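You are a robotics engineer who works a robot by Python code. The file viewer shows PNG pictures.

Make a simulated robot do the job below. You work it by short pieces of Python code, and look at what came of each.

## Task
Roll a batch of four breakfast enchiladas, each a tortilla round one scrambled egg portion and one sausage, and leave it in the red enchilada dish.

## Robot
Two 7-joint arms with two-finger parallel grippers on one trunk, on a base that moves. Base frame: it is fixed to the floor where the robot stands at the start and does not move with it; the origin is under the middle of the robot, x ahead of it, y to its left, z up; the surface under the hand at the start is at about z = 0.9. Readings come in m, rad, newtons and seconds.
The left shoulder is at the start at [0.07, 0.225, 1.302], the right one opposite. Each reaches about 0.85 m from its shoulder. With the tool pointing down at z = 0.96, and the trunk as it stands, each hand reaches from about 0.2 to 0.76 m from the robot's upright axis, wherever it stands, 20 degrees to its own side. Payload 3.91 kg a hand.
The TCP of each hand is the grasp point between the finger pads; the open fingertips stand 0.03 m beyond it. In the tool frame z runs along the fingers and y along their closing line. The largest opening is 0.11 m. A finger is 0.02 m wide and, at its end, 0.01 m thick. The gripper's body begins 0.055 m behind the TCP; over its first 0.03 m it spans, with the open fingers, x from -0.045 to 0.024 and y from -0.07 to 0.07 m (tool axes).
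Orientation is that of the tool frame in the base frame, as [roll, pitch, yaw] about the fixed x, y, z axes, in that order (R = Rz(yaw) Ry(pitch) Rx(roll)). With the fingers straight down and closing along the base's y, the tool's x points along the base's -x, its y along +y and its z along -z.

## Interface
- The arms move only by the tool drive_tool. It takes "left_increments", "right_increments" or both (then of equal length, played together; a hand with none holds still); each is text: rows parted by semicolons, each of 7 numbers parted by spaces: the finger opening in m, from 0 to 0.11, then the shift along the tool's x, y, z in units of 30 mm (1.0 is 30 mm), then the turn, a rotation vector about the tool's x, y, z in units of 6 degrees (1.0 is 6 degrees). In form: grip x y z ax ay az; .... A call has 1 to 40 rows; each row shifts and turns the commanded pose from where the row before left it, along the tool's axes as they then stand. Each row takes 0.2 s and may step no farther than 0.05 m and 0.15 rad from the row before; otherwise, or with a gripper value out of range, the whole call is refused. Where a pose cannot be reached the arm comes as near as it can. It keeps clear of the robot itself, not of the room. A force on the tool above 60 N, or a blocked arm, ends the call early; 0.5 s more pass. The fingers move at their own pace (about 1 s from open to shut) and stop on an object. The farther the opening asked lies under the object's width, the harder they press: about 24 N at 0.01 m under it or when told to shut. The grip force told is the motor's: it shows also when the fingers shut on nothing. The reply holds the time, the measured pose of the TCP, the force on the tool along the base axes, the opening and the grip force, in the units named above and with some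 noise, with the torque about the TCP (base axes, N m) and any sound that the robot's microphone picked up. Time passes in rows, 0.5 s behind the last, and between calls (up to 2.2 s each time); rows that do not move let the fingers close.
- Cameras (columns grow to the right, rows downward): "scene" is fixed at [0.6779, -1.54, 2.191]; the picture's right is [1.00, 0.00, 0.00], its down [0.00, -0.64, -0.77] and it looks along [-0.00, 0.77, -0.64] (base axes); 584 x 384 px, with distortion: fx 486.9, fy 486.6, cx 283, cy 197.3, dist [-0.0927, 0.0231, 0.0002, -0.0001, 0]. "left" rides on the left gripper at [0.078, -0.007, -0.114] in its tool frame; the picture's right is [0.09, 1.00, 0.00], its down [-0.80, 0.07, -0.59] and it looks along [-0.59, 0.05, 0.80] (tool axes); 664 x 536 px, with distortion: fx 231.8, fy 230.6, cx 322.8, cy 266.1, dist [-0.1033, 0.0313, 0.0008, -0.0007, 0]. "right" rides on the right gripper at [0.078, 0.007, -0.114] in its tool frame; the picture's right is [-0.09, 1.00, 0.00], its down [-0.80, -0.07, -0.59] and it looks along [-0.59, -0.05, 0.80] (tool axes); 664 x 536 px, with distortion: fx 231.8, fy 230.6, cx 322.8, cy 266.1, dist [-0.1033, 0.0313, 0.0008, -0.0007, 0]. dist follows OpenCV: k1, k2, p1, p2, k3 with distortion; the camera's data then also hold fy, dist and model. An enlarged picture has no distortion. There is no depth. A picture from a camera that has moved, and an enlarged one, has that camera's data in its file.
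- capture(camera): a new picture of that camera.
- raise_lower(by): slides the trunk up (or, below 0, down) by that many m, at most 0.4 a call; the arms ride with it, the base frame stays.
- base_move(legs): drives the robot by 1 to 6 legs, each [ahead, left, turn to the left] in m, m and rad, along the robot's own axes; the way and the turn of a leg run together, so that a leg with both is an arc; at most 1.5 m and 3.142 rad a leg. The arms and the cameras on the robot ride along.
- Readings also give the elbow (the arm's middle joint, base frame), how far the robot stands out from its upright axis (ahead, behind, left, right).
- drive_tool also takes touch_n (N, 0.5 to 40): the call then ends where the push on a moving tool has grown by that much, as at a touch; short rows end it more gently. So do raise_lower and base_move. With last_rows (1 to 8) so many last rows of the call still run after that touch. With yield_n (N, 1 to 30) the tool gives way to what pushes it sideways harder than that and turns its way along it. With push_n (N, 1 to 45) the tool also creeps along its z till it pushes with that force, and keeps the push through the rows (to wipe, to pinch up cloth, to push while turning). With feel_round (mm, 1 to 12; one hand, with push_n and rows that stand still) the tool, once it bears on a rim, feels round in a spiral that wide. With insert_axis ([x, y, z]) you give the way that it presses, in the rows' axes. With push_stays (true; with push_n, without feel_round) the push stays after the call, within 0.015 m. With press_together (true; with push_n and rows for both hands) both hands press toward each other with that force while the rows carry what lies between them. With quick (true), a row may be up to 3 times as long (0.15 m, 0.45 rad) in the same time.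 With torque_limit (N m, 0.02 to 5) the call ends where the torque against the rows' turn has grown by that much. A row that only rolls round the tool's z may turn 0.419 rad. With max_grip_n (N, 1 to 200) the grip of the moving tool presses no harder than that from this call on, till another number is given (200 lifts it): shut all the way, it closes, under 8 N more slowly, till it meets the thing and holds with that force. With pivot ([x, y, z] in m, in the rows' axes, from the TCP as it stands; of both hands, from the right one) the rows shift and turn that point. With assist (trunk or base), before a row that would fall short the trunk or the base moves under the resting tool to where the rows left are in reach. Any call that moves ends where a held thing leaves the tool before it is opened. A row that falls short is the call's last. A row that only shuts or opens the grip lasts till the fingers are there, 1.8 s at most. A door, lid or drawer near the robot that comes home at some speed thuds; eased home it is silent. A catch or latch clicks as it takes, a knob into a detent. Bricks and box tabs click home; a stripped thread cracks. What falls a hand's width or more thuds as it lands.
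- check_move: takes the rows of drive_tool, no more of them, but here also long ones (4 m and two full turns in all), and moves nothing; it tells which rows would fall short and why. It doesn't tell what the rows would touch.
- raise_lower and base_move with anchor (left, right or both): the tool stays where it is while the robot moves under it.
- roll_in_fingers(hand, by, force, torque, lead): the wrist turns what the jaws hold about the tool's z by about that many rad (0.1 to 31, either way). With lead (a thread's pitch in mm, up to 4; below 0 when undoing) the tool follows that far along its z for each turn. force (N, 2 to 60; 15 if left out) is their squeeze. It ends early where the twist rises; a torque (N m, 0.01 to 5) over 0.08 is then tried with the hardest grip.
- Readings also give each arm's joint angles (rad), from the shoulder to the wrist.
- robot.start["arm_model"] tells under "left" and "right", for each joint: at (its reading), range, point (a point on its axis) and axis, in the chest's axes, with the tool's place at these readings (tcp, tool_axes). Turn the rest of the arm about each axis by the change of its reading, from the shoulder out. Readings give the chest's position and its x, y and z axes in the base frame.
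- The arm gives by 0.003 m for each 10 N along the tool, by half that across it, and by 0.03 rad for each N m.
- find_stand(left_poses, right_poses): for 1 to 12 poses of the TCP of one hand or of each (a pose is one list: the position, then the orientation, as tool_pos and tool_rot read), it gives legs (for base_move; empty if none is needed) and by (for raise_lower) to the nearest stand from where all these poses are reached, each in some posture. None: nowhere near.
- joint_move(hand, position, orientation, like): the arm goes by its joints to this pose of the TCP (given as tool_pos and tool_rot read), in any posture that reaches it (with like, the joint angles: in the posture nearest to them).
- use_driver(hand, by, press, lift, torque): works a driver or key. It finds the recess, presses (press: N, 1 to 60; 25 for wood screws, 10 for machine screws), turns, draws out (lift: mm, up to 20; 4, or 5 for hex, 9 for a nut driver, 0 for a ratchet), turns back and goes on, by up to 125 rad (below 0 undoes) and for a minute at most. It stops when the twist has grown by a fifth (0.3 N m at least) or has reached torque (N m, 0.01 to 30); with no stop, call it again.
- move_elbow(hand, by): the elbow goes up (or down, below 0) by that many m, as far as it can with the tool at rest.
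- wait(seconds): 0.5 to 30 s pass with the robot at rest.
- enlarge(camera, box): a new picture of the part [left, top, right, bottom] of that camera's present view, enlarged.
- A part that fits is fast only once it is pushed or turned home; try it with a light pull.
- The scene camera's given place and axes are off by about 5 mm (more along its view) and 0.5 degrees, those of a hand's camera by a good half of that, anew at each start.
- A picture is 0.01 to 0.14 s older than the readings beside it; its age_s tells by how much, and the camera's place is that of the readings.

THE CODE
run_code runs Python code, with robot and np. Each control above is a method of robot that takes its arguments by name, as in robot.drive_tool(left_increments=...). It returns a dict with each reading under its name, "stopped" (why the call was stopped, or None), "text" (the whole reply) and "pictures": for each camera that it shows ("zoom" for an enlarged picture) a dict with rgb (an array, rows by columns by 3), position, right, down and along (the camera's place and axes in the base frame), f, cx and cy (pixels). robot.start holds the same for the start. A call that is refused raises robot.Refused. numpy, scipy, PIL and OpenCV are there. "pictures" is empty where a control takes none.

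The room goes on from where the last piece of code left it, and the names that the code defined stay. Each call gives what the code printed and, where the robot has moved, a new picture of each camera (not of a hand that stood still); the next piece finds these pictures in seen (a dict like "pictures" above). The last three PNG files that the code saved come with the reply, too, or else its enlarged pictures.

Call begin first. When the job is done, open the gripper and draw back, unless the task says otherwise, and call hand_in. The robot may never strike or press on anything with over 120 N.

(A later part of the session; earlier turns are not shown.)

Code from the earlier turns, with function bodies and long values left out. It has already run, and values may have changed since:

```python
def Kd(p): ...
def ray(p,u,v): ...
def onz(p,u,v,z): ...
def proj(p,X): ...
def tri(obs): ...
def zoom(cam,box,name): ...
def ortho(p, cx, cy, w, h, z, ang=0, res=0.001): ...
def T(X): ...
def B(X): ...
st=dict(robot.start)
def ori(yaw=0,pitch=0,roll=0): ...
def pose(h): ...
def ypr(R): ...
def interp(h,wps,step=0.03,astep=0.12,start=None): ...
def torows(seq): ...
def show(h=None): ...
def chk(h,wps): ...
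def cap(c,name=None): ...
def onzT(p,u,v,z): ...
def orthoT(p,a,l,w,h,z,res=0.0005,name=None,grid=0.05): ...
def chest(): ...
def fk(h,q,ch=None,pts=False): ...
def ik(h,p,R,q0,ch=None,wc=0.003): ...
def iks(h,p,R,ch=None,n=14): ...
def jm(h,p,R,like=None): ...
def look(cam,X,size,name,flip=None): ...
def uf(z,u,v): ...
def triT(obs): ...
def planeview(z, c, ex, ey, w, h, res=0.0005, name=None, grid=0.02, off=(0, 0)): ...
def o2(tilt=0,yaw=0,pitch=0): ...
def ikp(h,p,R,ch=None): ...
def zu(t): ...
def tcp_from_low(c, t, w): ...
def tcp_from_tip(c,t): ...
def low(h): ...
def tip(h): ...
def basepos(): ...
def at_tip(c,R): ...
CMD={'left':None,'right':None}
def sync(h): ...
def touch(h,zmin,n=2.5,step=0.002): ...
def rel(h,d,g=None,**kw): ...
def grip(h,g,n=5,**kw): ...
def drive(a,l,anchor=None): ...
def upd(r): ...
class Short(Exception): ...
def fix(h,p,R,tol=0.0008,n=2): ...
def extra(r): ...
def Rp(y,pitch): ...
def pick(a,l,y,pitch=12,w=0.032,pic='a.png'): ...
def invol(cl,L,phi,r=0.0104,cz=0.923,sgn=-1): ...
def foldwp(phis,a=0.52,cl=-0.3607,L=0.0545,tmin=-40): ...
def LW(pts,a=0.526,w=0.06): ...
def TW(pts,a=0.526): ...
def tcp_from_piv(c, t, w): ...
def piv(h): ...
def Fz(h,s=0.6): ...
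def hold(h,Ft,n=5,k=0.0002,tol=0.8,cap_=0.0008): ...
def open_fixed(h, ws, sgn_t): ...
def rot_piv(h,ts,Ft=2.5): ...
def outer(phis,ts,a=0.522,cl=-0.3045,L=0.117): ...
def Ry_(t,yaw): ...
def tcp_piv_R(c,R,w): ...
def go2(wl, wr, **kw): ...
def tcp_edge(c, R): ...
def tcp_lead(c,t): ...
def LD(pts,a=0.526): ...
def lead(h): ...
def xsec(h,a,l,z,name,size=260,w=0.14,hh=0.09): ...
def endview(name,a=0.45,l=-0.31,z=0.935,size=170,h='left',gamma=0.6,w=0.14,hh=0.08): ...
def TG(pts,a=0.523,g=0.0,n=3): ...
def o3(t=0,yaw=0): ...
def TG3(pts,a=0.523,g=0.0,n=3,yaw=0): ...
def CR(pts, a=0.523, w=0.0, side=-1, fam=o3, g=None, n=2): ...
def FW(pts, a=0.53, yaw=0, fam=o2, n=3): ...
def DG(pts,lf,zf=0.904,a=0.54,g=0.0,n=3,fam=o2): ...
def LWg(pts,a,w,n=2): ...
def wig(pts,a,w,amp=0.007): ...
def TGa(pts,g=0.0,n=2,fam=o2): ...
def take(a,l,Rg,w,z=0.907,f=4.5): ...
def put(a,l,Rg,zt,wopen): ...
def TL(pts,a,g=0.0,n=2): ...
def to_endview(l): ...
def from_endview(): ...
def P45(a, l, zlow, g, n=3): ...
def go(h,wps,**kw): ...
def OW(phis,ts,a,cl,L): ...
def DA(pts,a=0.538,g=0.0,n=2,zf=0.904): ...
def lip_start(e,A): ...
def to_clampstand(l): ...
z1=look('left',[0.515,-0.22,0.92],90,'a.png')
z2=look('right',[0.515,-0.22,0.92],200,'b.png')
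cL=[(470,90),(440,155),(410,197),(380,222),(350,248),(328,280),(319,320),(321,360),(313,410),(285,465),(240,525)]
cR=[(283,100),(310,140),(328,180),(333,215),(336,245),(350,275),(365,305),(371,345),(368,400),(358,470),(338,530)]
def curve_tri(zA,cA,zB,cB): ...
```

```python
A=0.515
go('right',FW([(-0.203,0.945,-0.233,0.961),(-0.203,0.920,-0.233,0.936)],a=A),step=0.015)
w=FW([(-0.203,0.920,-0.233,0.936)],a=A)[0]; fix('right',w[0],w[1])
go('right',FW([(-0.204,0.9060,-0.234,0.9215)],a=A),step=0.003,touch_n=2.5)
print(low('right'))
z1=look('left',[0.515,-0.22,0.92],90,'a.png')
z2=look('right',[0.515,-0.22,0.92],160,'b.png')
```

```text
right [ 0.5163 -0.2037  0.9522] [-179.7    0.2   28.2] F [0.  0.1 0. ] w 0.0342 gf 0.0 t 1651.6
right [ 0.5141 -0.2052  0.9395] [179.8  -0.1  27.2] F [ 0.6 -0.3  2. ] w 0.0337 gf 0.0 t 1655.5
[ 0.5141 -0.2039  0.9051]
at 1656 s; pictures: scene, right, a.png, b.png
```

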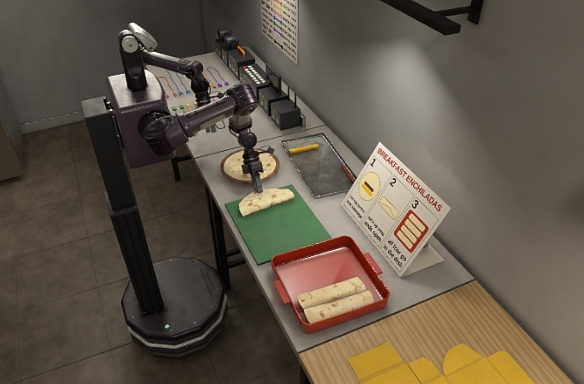

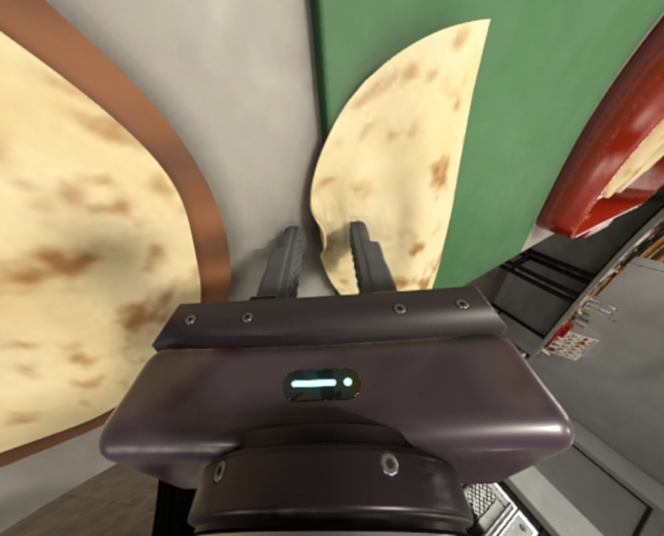

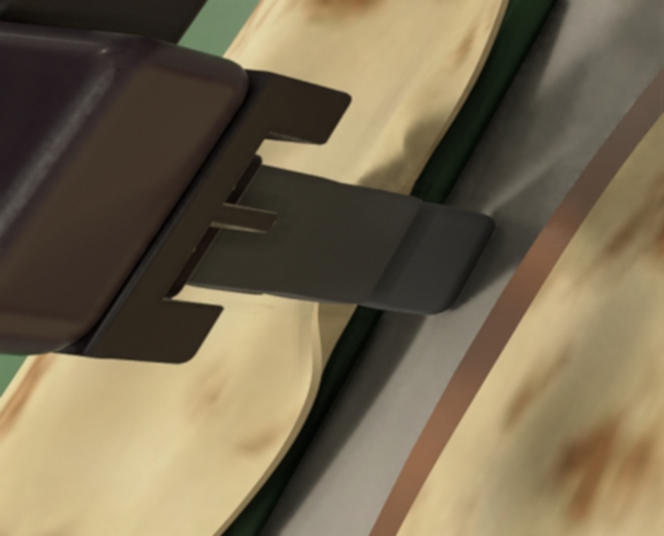

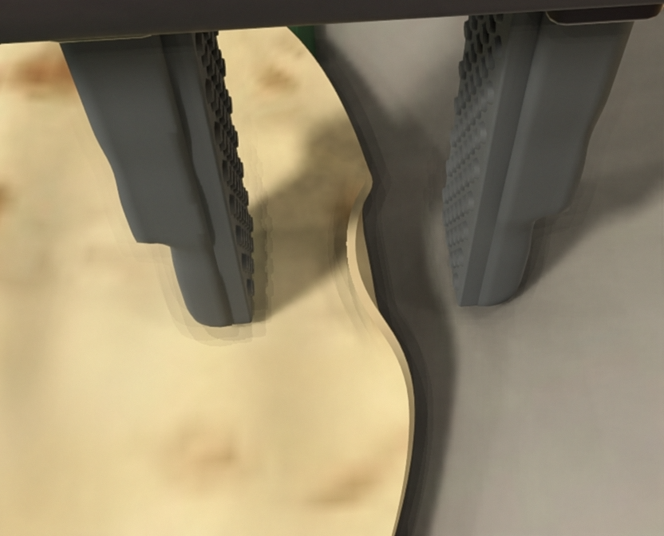

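```python
CMD['right']=None
go('right',FW([(-0.2050,0.9066,-0.2345,0.9225),(-0.213,0.9068,-0.238,0.9225),(-0.219,0.9085,-0.239,0.9215),(-0.2235,0.9125,-0.240,0.9228)],a=A,n=4),step=0.003,astep=0.05)
print(low('right'))
z1=look('left',[0.515,-0.225,0.92],90,'a.png')
z2=look('right',[0.515,-0.225,0.92],160,'b.png')
```

```text
right [ 0.5146 -0.216   0.9424] [-179.9   -0.1   31.7] F [-0.3 -1.1 -0.8] w 0.0221 gf 0.1 t 1659.7
[ 0.5147 -0.2224  0.9111]
at 1660 s; pictures: scene, right, a.png, b.png
```

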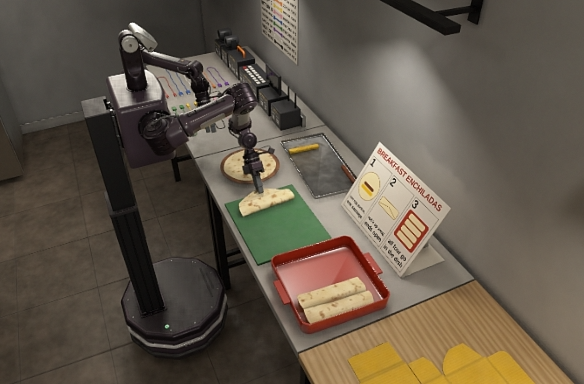

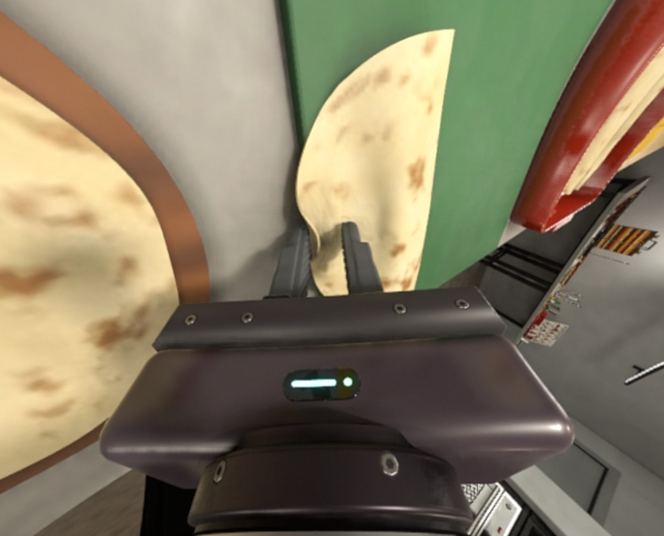

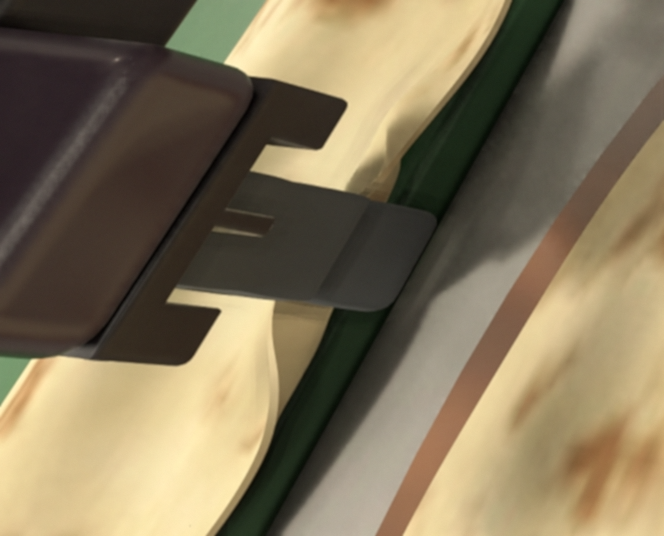

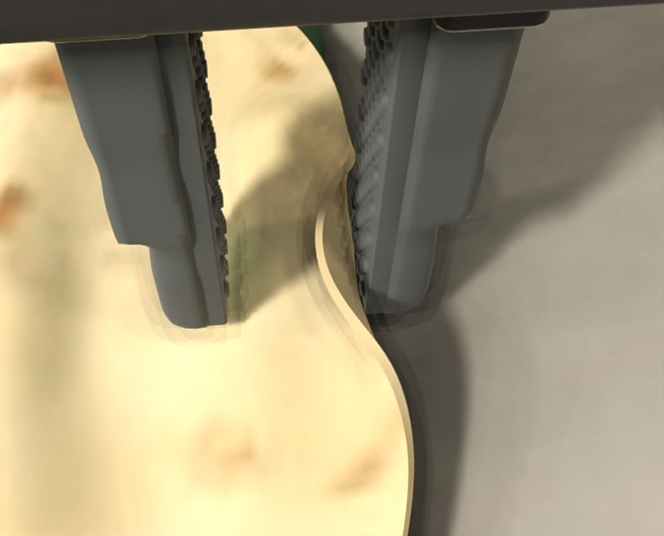

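```python
go('right',FW([(-0.2255,0.9140,-0.2385,0.9215),(-0.2268,0.9150,-0.2355,0.9200),(-0.2275,0.9157,-0.2335,0.9192)],a=A,n=4),step=0.003,astep=0.05)
z2=look('right',[0.515,-0.225,0.92],160,'c.png')
grip('right',0.0,n=8,max_grip_n=10)
print(tip('right'))
z1=look('left',[0.515,-0.225,0.92],90,'a.png')
z2=look('right',[0.515,-0.225,0.92],160,'b.png')
```

```text
right [ 0.516 -0.215  0.944] [179.9   0.1  30.1] F [0.7 0.6 0.1] w 0.0063 gf 0.0 t 1662.9
right [ 0.516  -0.2147  0.9438] [180.    0.1  30.2] F [-0.1  0.3  0.5] w 0.002 gf 9.8 t 1665.2
[ 0.5159 -0.2298  0.9179]
at 1665 s; pictures: scene, right, c.png, a.png, b.png
```

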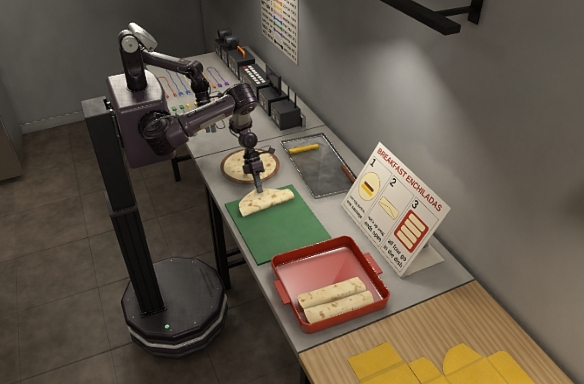

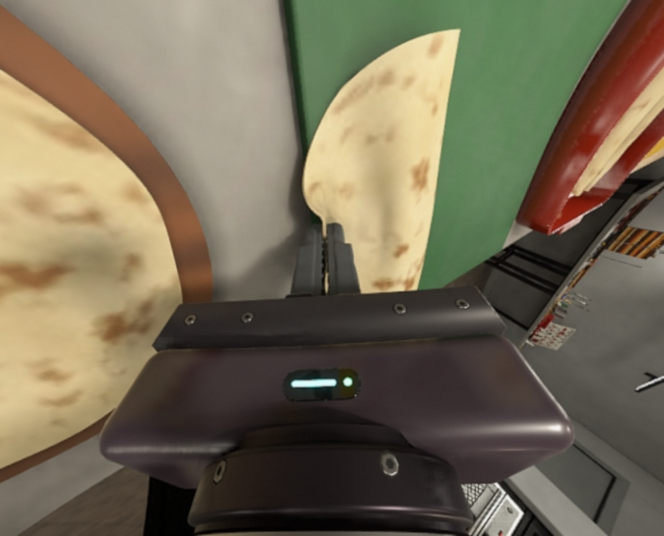

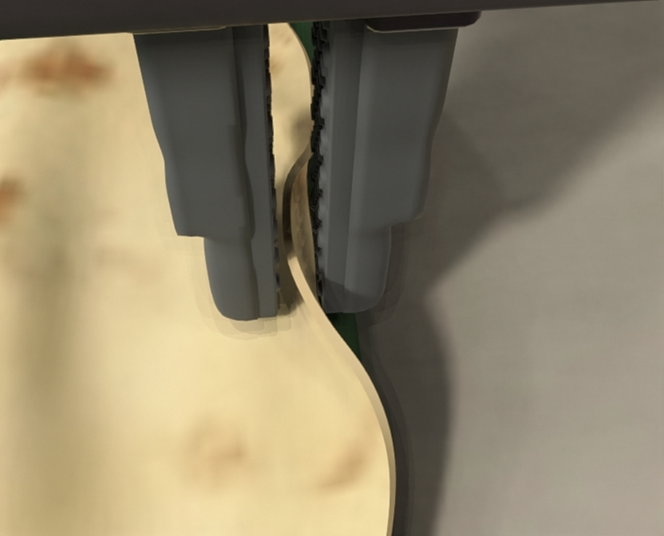

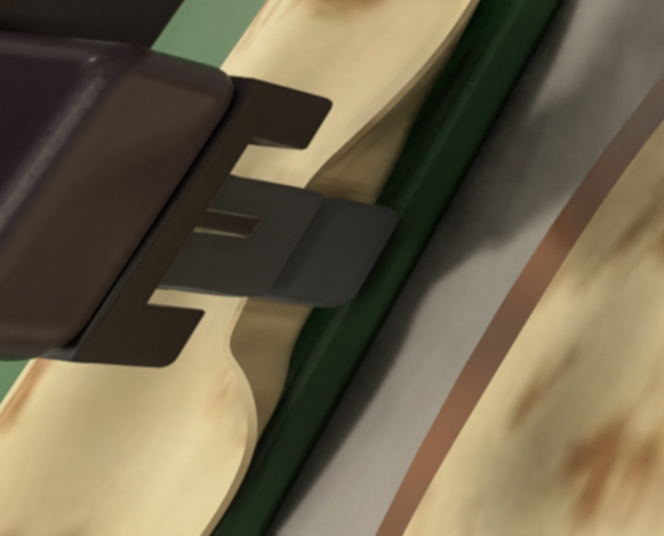

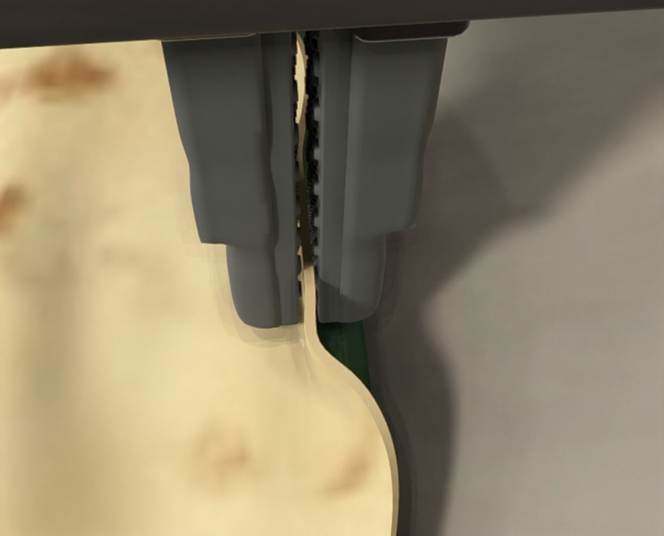

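```python
cl=-0.316;L=0.123
for f_ in [170,150,135,120,105,90,60,30,15]: print(f_,invol(cl,L,f_).round(4))
wps=TL([(-0.229,0.926,-30),(-0.228,0.938,-30)],A)+OW([170,150,135,120,105],[-30,-30,-28,-22,-12],A,cl,L)
go('right',wps,step=0.012,astep=0.08)
print(tip('right'))
z1=look('left',[0.515,-0.26,0.93],170,'a.png')
z3=look('scene',[0.515,-0.27,0.93],100,'c.png')
```

```text
170 [-0.2271  0.9492]
150 [-0.2383  0.9799]
135 [-0.2537  1.    ]
120 [-0.2744  1.0159]
105 [-0.2991  1.0261]
90 [-0.3264  1.0297]
60 [-0.3811  1.0149]
30 [-0.423   0.9728]
15 [-0.4349  0.9441]
right [ 0.5152 -0.2932  1.0557] [-179.9    0.1   12. ] F [ 1.  -0.5 -0.2] w 0.0019 gf 9.2 t 1669.8
[ 0.5151 -0.2994  1.0264]
at 1671 s; pictures: scene, right, a.png, c.png
```

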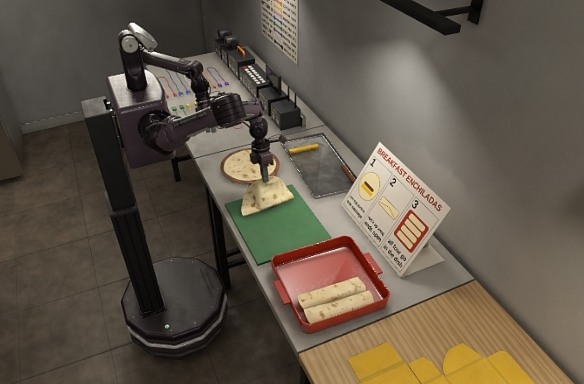

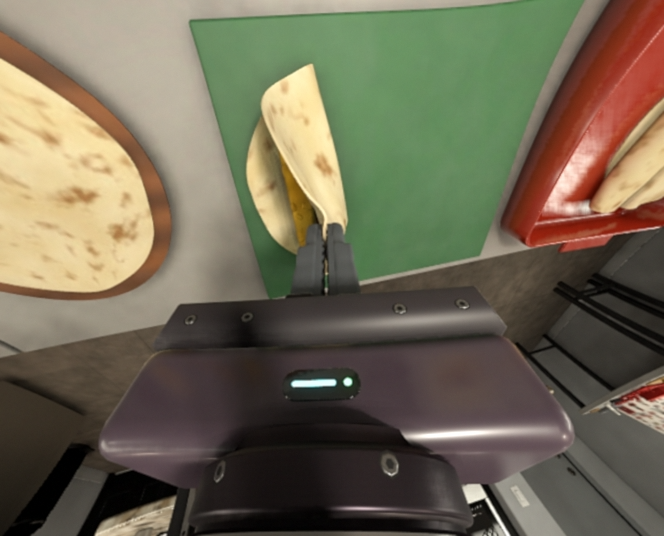

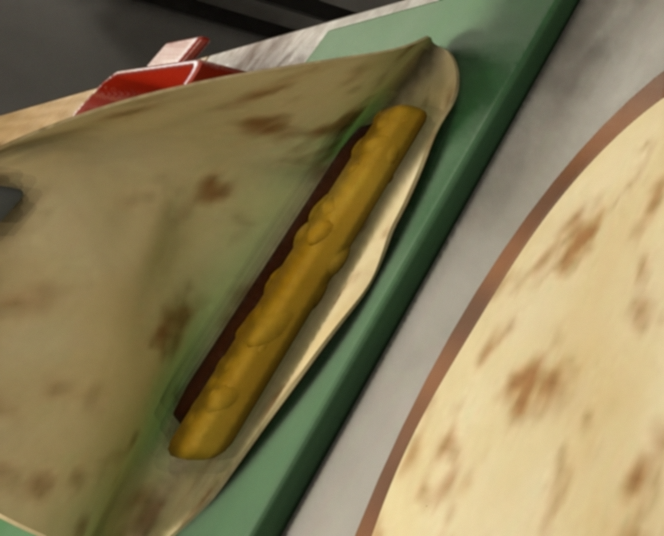

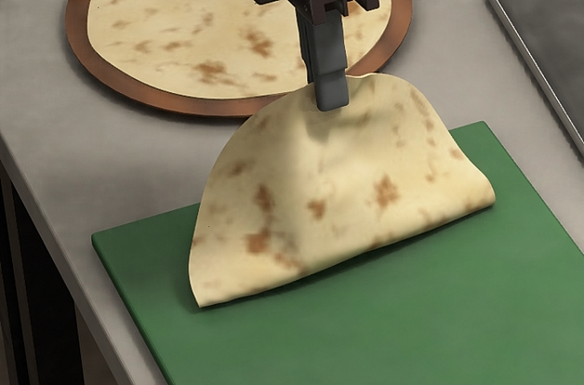

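```python
wps=OW([90,75,60,45,30,15],[0,15,30,42,48,50],A,cl,L)
go('right',wps,step=0.015,astep=0.1)
print(tip('right'))
z1=look('left',[0.515,-0.27,0.92],170,'a.png')
z3=look('scene',[0.515,-0.31,0.93],110,'c.png')
```

```text
right [ 0.5162 -0.4576  0.9627] [-179.6   -0.1  -49.8] F [0.2 0.2 0.4] w 0.0019 gf 9.6 t 1675.5
[ 0.5161 -0.4347  0.9433]
at 1676 s; pictures: scene, right, a.png, c.png
```

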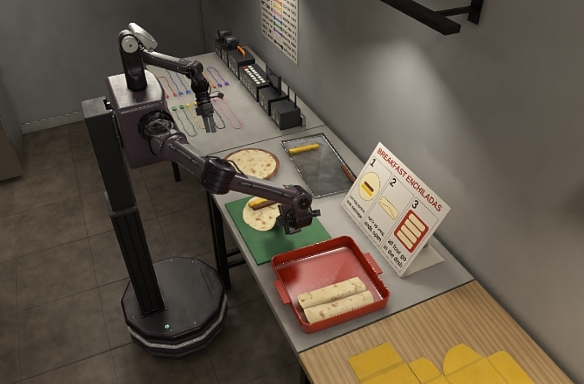

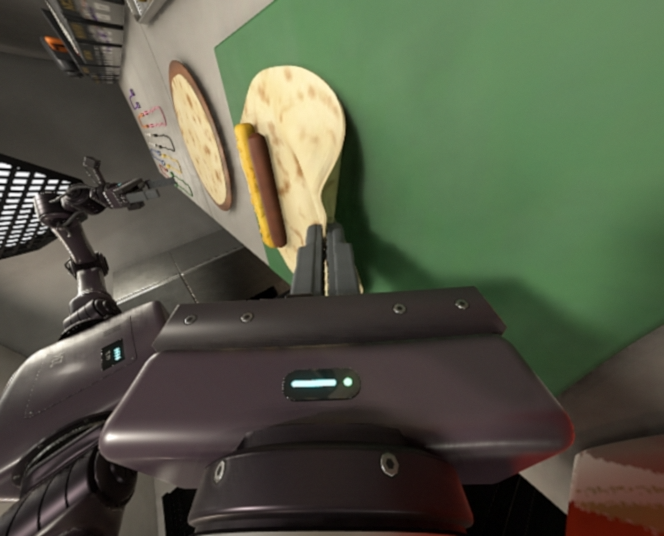

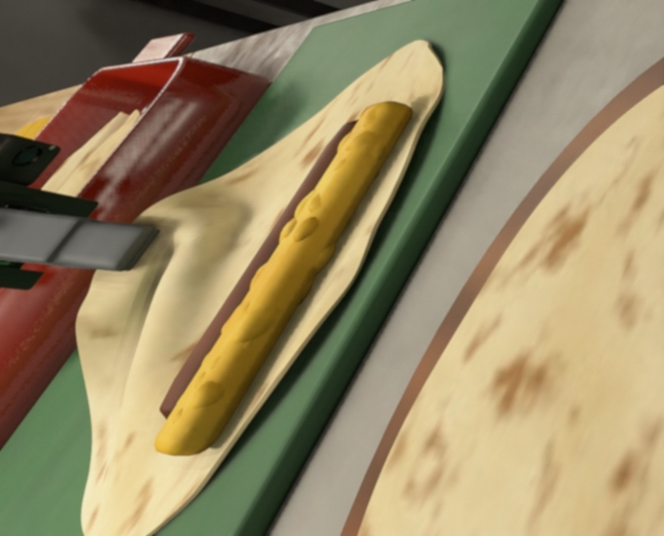

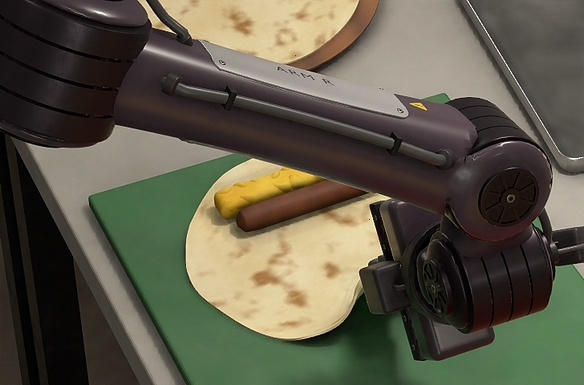

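```python
go('right',TL([(-0.439,0.934,50)],A),step=0.005)
go('left',[(np.array([0.48,0.20,1.04]),o2(-20),0.06,2)])
drive(0.11,-0.41,'right')
show(); print(basepos())
go('left',[(np.array([0.49,-0.25,1.04]),o2(0),0.06,2)])
p=cap('left'); orthoT(p,0.515,-0.30,0.26,0.26,0.914,0.0004,'a.png',grid=0.02)
print(st['left_joint angles'])
```

```text
right [ 0.5153 -0.4622  0.9522] [-179.6   -0.1  -49.8] F [-0.4 -0.1 -0.7] w 0.0019 gf 10.1 t 1676.5
left [0.4819 0.1992 1.0408] [-179.8   -0.    19.5] F [ 0.3 -0.5 -0.2] w 0.0603 gf 0.0 t 1678.2
None [] (array([ 0.1114, -0.411 ]), -0.007000000000000006)
left [ 0.5083 -0.1785  1.04  ] [179.8  -0.   19.6] F [-0.2 -0.4  0.1] w 0.0603 gf 0.0 t 1686.7
right [ 0.5143 -0.466   0.9514] [180.   -0.3 -50.3] F [ 0.5  0.1 -0.3] w 0.0019 gf 10.0 t 1686.7
left [ 0.5083 -0.1785  1.04  ] [179.8  -0.   19.6] F [-0.2 -0.4  0.1] w 0.0603 gf 0.0 t 1686.7
right [ 0.5143 -0.466   0.9514] [180.   -0.3 -50.3] F [ 0.5  0.1 -0.3] w 0.0019 gf 10.0 t 1686.7
(array([ 0.1114, -0.411 ]), -0.007000000000000006)
left [ 0.4904 -0.2513  1.0392] [179.8  -0.    0. ] F [0.7 0.3 0.7] w 0.0603 gf 0.0 t 1688.8
[1.96, 0.771, -1.997, 2.204, -1.288, 0.133, -0.176]
at 1689 s; pictures: scene, right, left, a.png
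```

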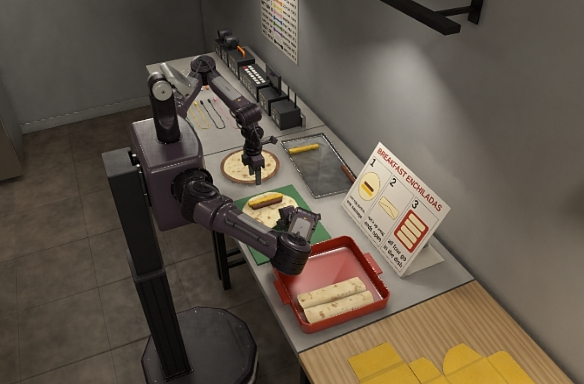

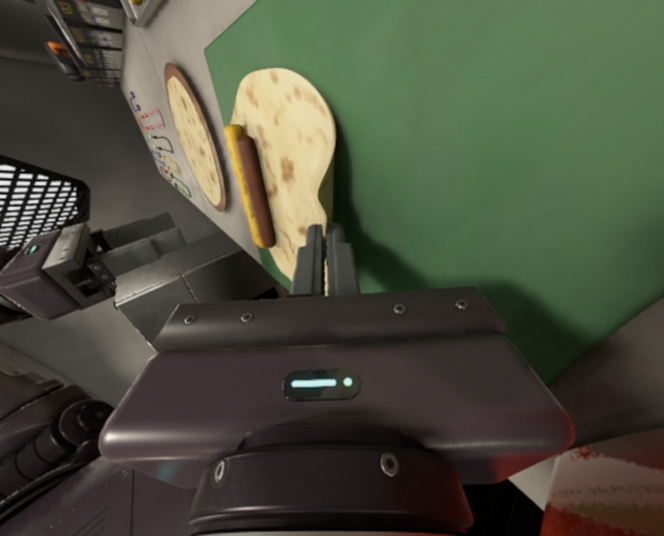

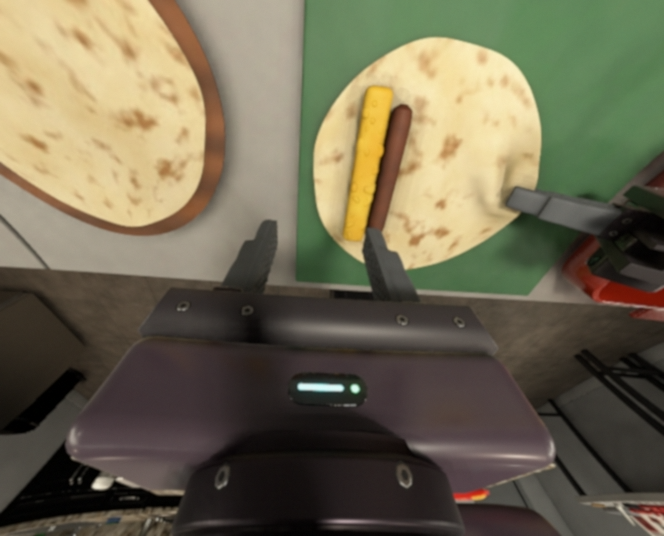

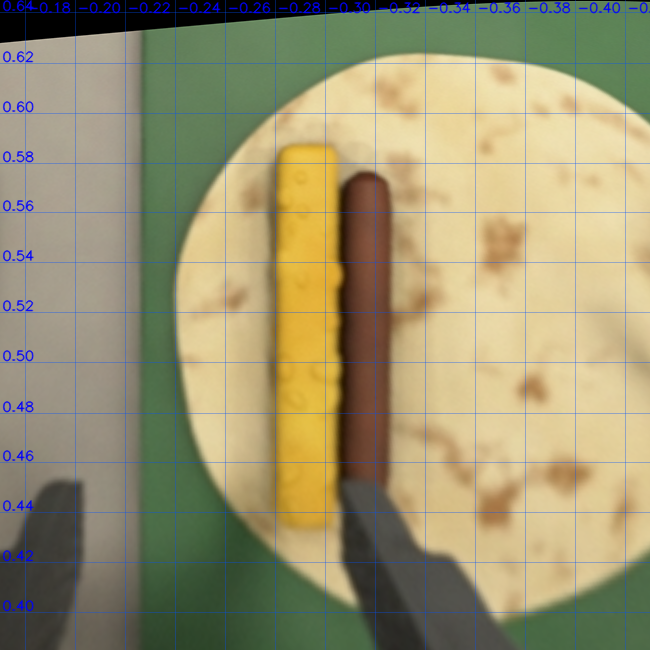

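```python
Af=0.511; Rv=o2(0)
go('left',[(at_tip([Af,-0.3015,0.96],Rv),Rv,0.062,2),(at_tip([Af,-0.3015,0.942],Rv),Rv,0.062,2)],step=0.02)
fix('left',at_tip([Af,-0.3015,0.942],Rv),Rv,n=1)
z2=look('left',[Af,-0.3015,0.93],200,'a.png')
go('left',[(at_tip([Af,-0.3015,0.9185],Rv),Rv,0.062,2)],step=0.004,touch_n=2.5)
z2=look('left',[Af,-0.3015,0.93],200,'b.png')
```

```text
left [ 0.5104 -0.3022  0.9729] [179.9   0.3  -0.1] F [-0.4 -0.1 -0.6] w 0.0626 gf 0.0 t 1691.0
left [ 0.5107 -0.3035  0.9481] [179.8  -0.2   0.1] F [-0.4 -0.2  0.2] w 0.0626 gf 0.1 t 1694.3
at 1694 s; pictures: scene, left, a.png, b.png
```

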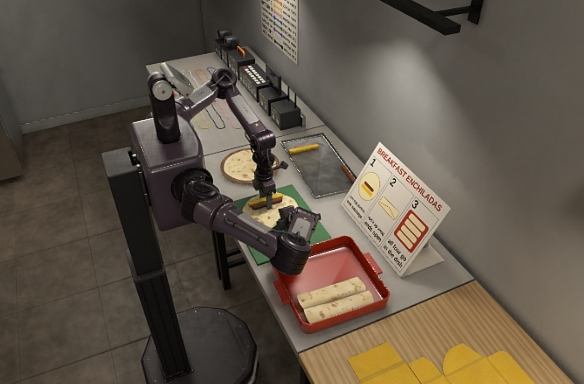

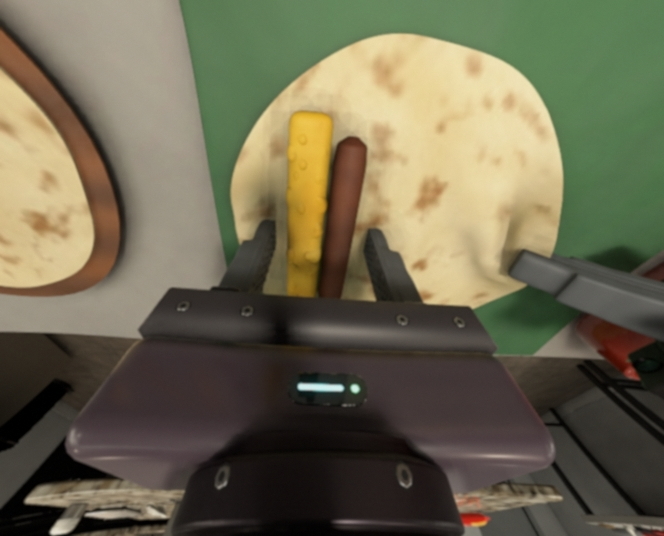

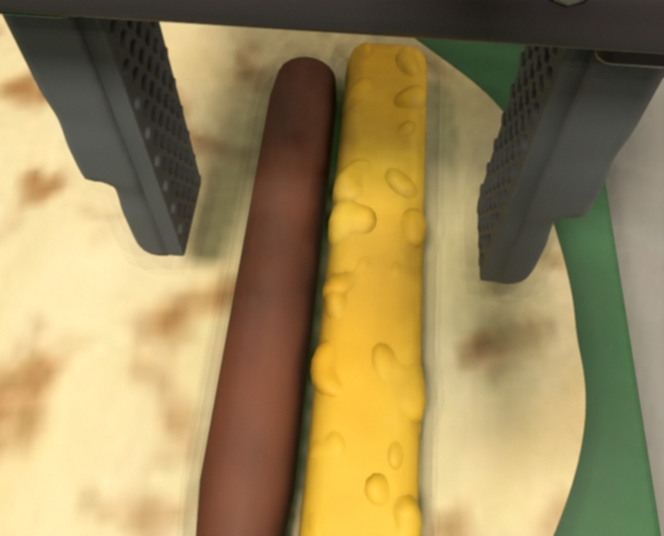

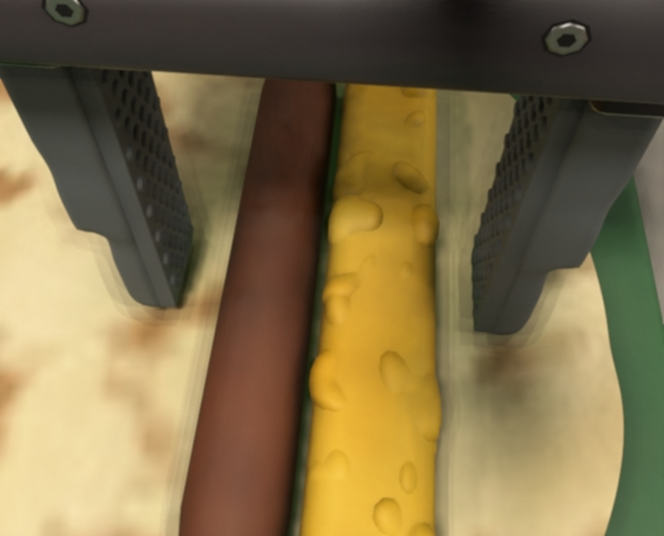

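```python
grip('left',0.0,n=10,max_grip_n=4.5)
go('left',[(at_tip([Af,-0.3015,0.9225],Rv),Rv,0.0,3)],step=0.002)
z2=look('left',[Af,-0.3015,0.93],200,'a.png')
go('left',[(at_tip([Af+0.002,-0.3275,0.9225],Rv),Rv,0.0,3),(at_tip([Af+0.002,-0.3275,0.919],Rv),Rv,0.0,3)],step=0.003)
grip('left',0.058,n=5,max_grip_n=200)
go('left',[(np.array([0.49,-0.27,1.02]),o2(0),0.06,2)][:0]+[(at_tip([Af+0.002,-0.3275,0.96],Rv),Rv,0.058,2),(np.array([0.49,-0.26,1.03]),o2(0),0.06,2)],step=0.015)
p=cap('left'); orthoT(p,0.515,-0.30,0.26,0.26,0.914,0.0004,'b.png',grid=0.02)
```

```text
left [ 0.5113 -0.3028  0.9487] [-179.8   -0.3    0.1] F [ 0.6 -0.9  1.4] w 0.0459 gf 5.2 t 1701.2
left [ 0.5123 -0.3013  0.9532] [-179.8   -0.3    0.1] F [ 0.2  0.7 -1.3] w 0.0459 gf 5.0 t 1702.3
left [ 0.513  -0.329   0.9488] [-179.8   -0.3    0.1] F [ 0.6  0.3 -1.5] w 0.0459 gf 4.8 t 1706.0
left [ 0.5118 -0.3277  0.9485] [-179.8   -0.3    0.1] F [ 0.1 -0.4  0.5] w 0.058 gf 0.0 t 1707.8
left [ 0.4902 -0.2602  1.0291] [-179.8   -0.2    0.1] F [-0.6 -0.3  0.4] w 0.06 gf 0.1 t 1710.1
at 1710 s; pictures: scene, left, a.png, b.png
```

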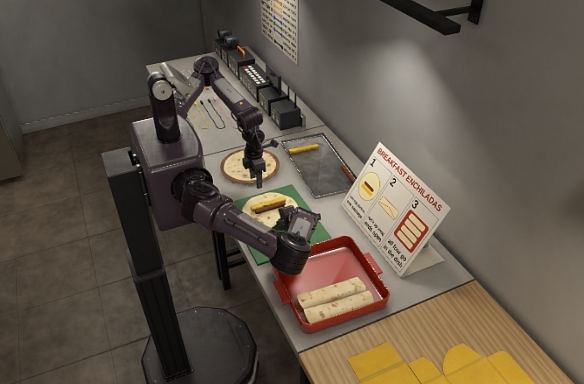

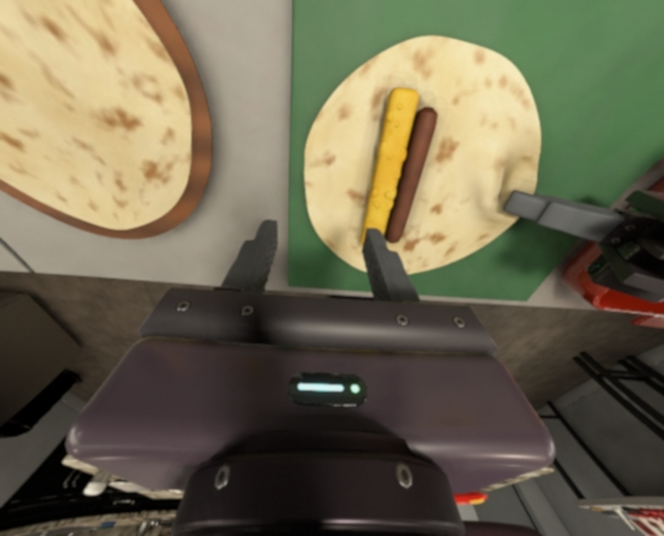

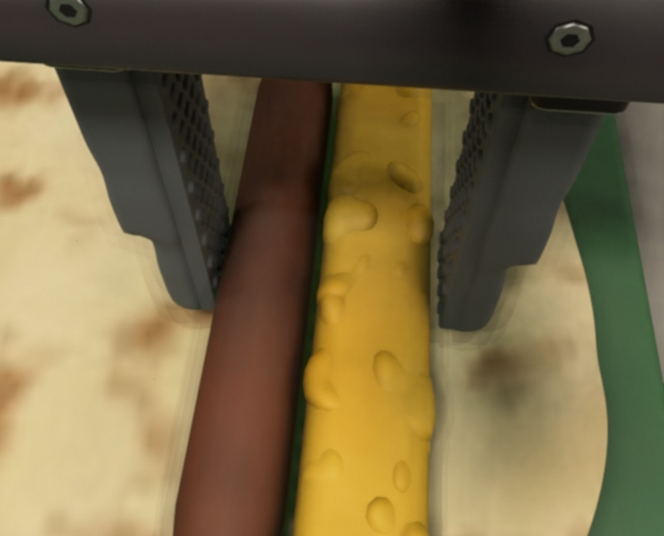

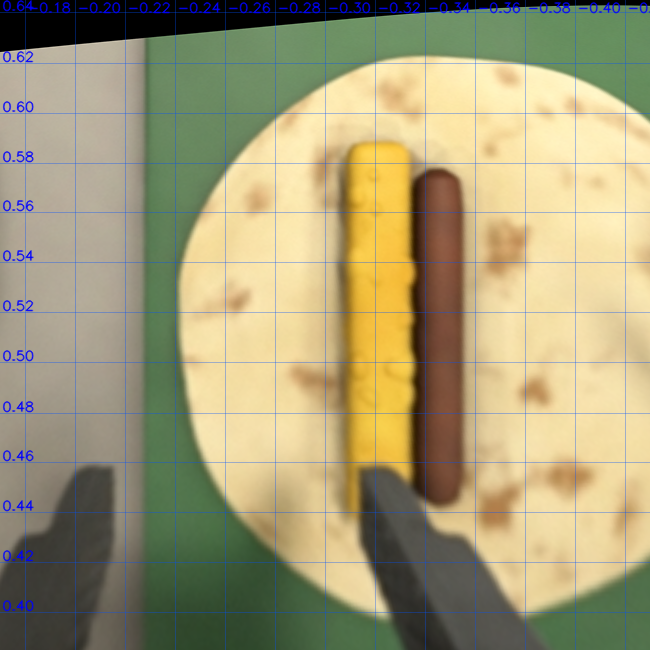

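```python
go('left',[(at_tip([0.515,-0.284,0.96],Rv),Rv,0.0,4),(at_tip([0.515,-0.284,0.925],Rv),Rv,0.0,3)],step=0.02)
touch('left',0.94,n=3,step=0.001)
print(tip('left'))
```

```text
left [ 0.5134 -0.2843  0.9552] [-179.9   -0.3    0.1] F [-0.4  0.3  1.3] w 0.0 gf 18.8 t 1712.1
touch: stopped in row 13  []
left [ 0.514  -0.2852  0.9438] [-179.9   -0.3    0.1] F [-0.9  0.4  0.8] w 0.0 gf 19.5 t 1715.8
[ 0.5141 -0.2853  0.9138]
at 1716 s; pictures: scene, left
```

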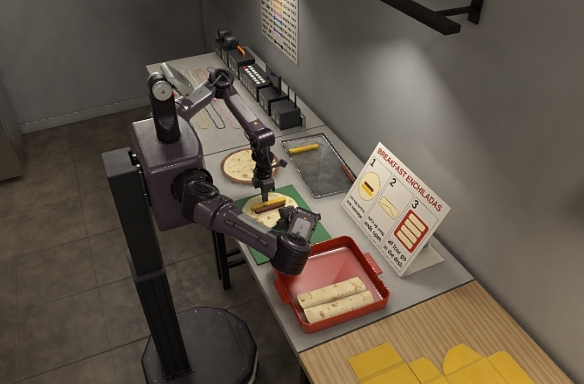

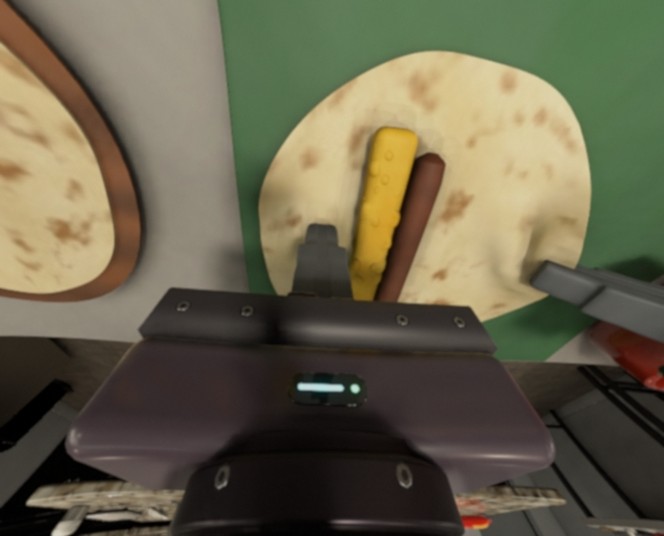

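```python
rel('left',[0,0,-0.0008])
r=upd(robot.wait(seconds=0.5)); show('left')
def slide2(dl,n):
    for h in ['left','right']:
        if CMD[h] is None: sync(h)
    pl,Rl=CMD['left']; pr_,Rr_=CMD['right']
    return go2([(pl+np.array([0,dl*(i+1)/n,0]),Rl,0.0) for i in range(n)],[(pr_+np.array([0,dl*(i+1)/n,0]),Rr_,0.0) for i in range(n)])
slide2(0.017,10)
p=cap('left'); orthoT(p,0.545,-0.28,0.2,0.16,0.914,0.0004,'b.png',grid=0.02)
```

```text
left [ 0.514  -0.2852  0.9438] [-179.9   -0.3    0.1] F [-0.1 -0.1  0.9] w 0.0 gf 19.1 t 1716.1
left [ 0.514  -0.2852  0.9438] [-179.9   -0.3    0.1] F [ 0.6 -0.4  1.1] w 0.0 gf 18.6 t 1716.6
left [ 0.5148 -0.2691  0.944 ] [-179.9   -0.4    0.1] F [-0.1 -1.2  4.1] w 0.0 gf 18.6 t 1719.5
right [ 0.5141 -0.4503  0.9527] [180.   -0.3 -50.3] F [-0.7 -0.3  0.4] w 0.0019 gf 9.6 t 1719.5
at 1720 s; pictures: scene, right, left, b.png
```

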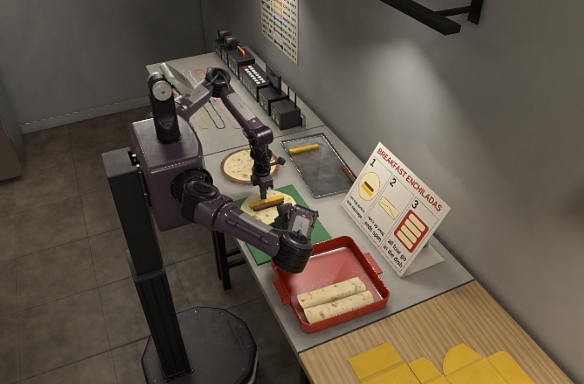

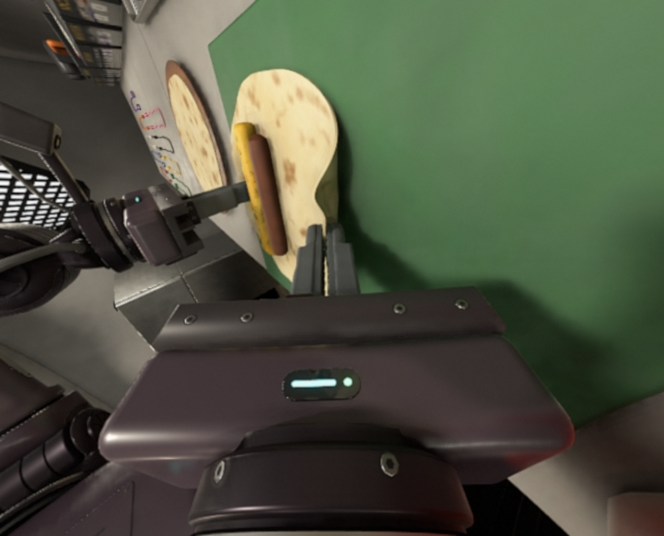

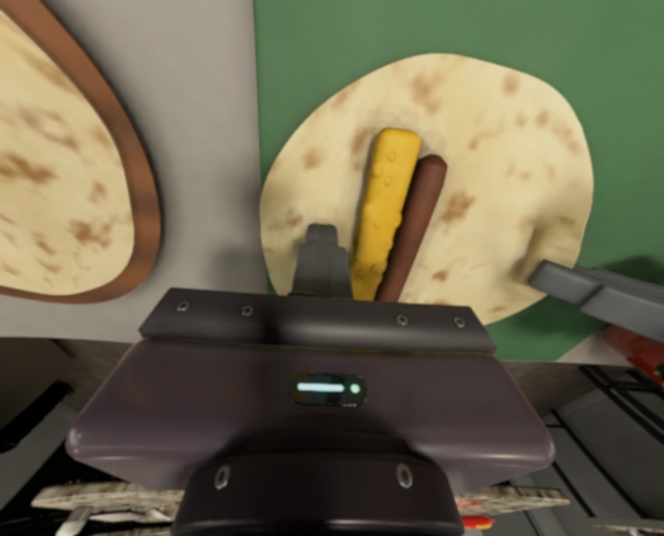

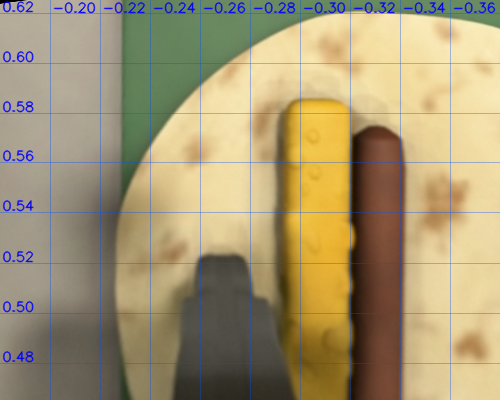

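```python
slide2(0.019,11)
rel('left',[0,0,0.02],step=0.005)
go('left',[(np.array([0.49,-0.21,1.01]),o2(0),0.06,3)],step=0.02)
p=cap('left'); orthoT(p,0.515,-0.27,0.22,0.26,0.914,0.0004,'b.png',grid=0.02)
```

```text
left [ 0.5142 -0.2485  0.9442] [-179.8   -0.3    0.1] F [ 1.  -0.5  1.2] w 0.0 gf 18.3 t 1722.0
right [ 0.5145 -0.4305  0.9523] [180.   -0.3 -50.3] F [ 1.  -0.4  0.3] w 0.0019 gf 9.2 t 1722.0
left [ 0.514  -0.2482  0.9637] [-179.8   -0.3    0.1] F [ 0.1  0.2 -0.7] w 0.0 gf 19.1 t 1723.2
left [ 0.4906 -0.2095  1.0108] [-179.8   -0.3    0.3] F [ 0.4 -0.3  0.3] w 0.0606 gf 0.0 t 1724.5
at 1725 s; pictures: scene, right, left, b.png
```

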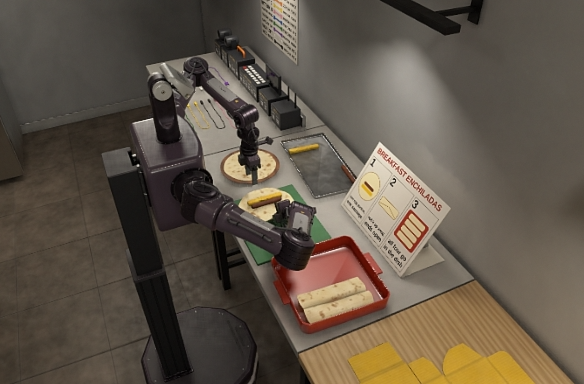

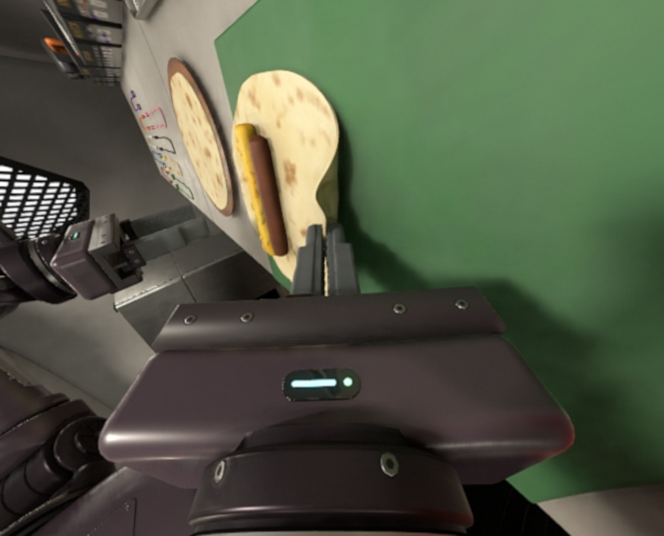

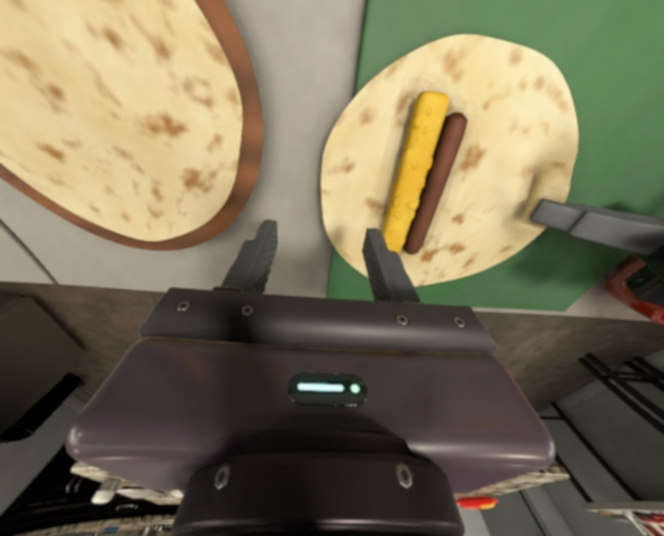

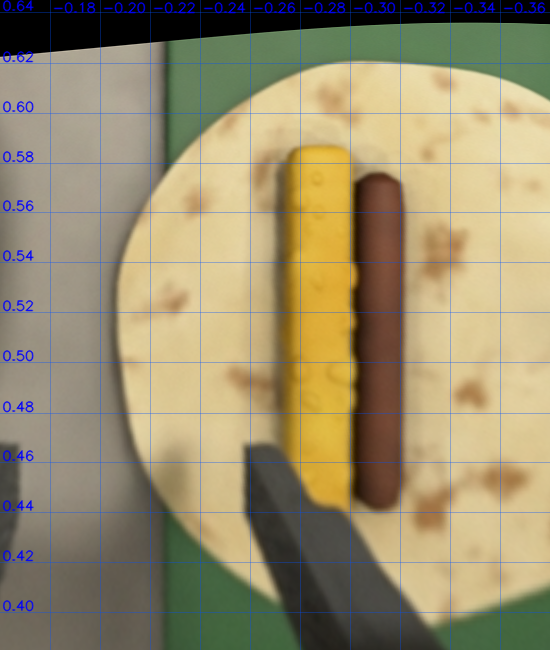

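```python
e=-0.2065; A=0.514
lip_start(e,A)
print(low('left'))
go('left',LWg([(e-0.015,0.929,-58),(e-0.020,0.934,-58)],A,0.06),step=0.002,astep=0.05)
print(low('left'))
z=look('left',np.array([A,e-0.02,0.925]),110,'b.png')
z=look('right',np.array([A,e-0.02,0.925]),70,'c.png')
```

```text
left [ 0.5161 -0.1995  0.9546] [-179.7   -0.1   40.1] F [-0.  -0.5 -0.5] w 0.0606 gf 0.1 t 1727.8
touch: stopped in row 8 ( []
left [ 0.5139 -0.1986  0.9489] [179.8   0.3  39.6] F [ 0.5  0.2 -0.6] w 0.0606 gf 0.1 t 1732.8
0.9072693222929015
left [ 0.5132 -0.2084  0.9648] [-179.7   -0.2   55.2] F [ 1.5 -0.3 -1. ] w 0.0606 gf 0.1 t 1737.2
[ 0.5134 -0.2157  0.9228]
left [ 0.5129 -0.2168  0.9762] [-179.8   -0.2   58.1] F [ 0.   0.3 -0.2] w 0.0606 gf 0.0 t 1739.1
[ 0.5131 -0.2263  0.9346]
at 1739 s; pictures: scene, left, a.png, b.png, c.png
```

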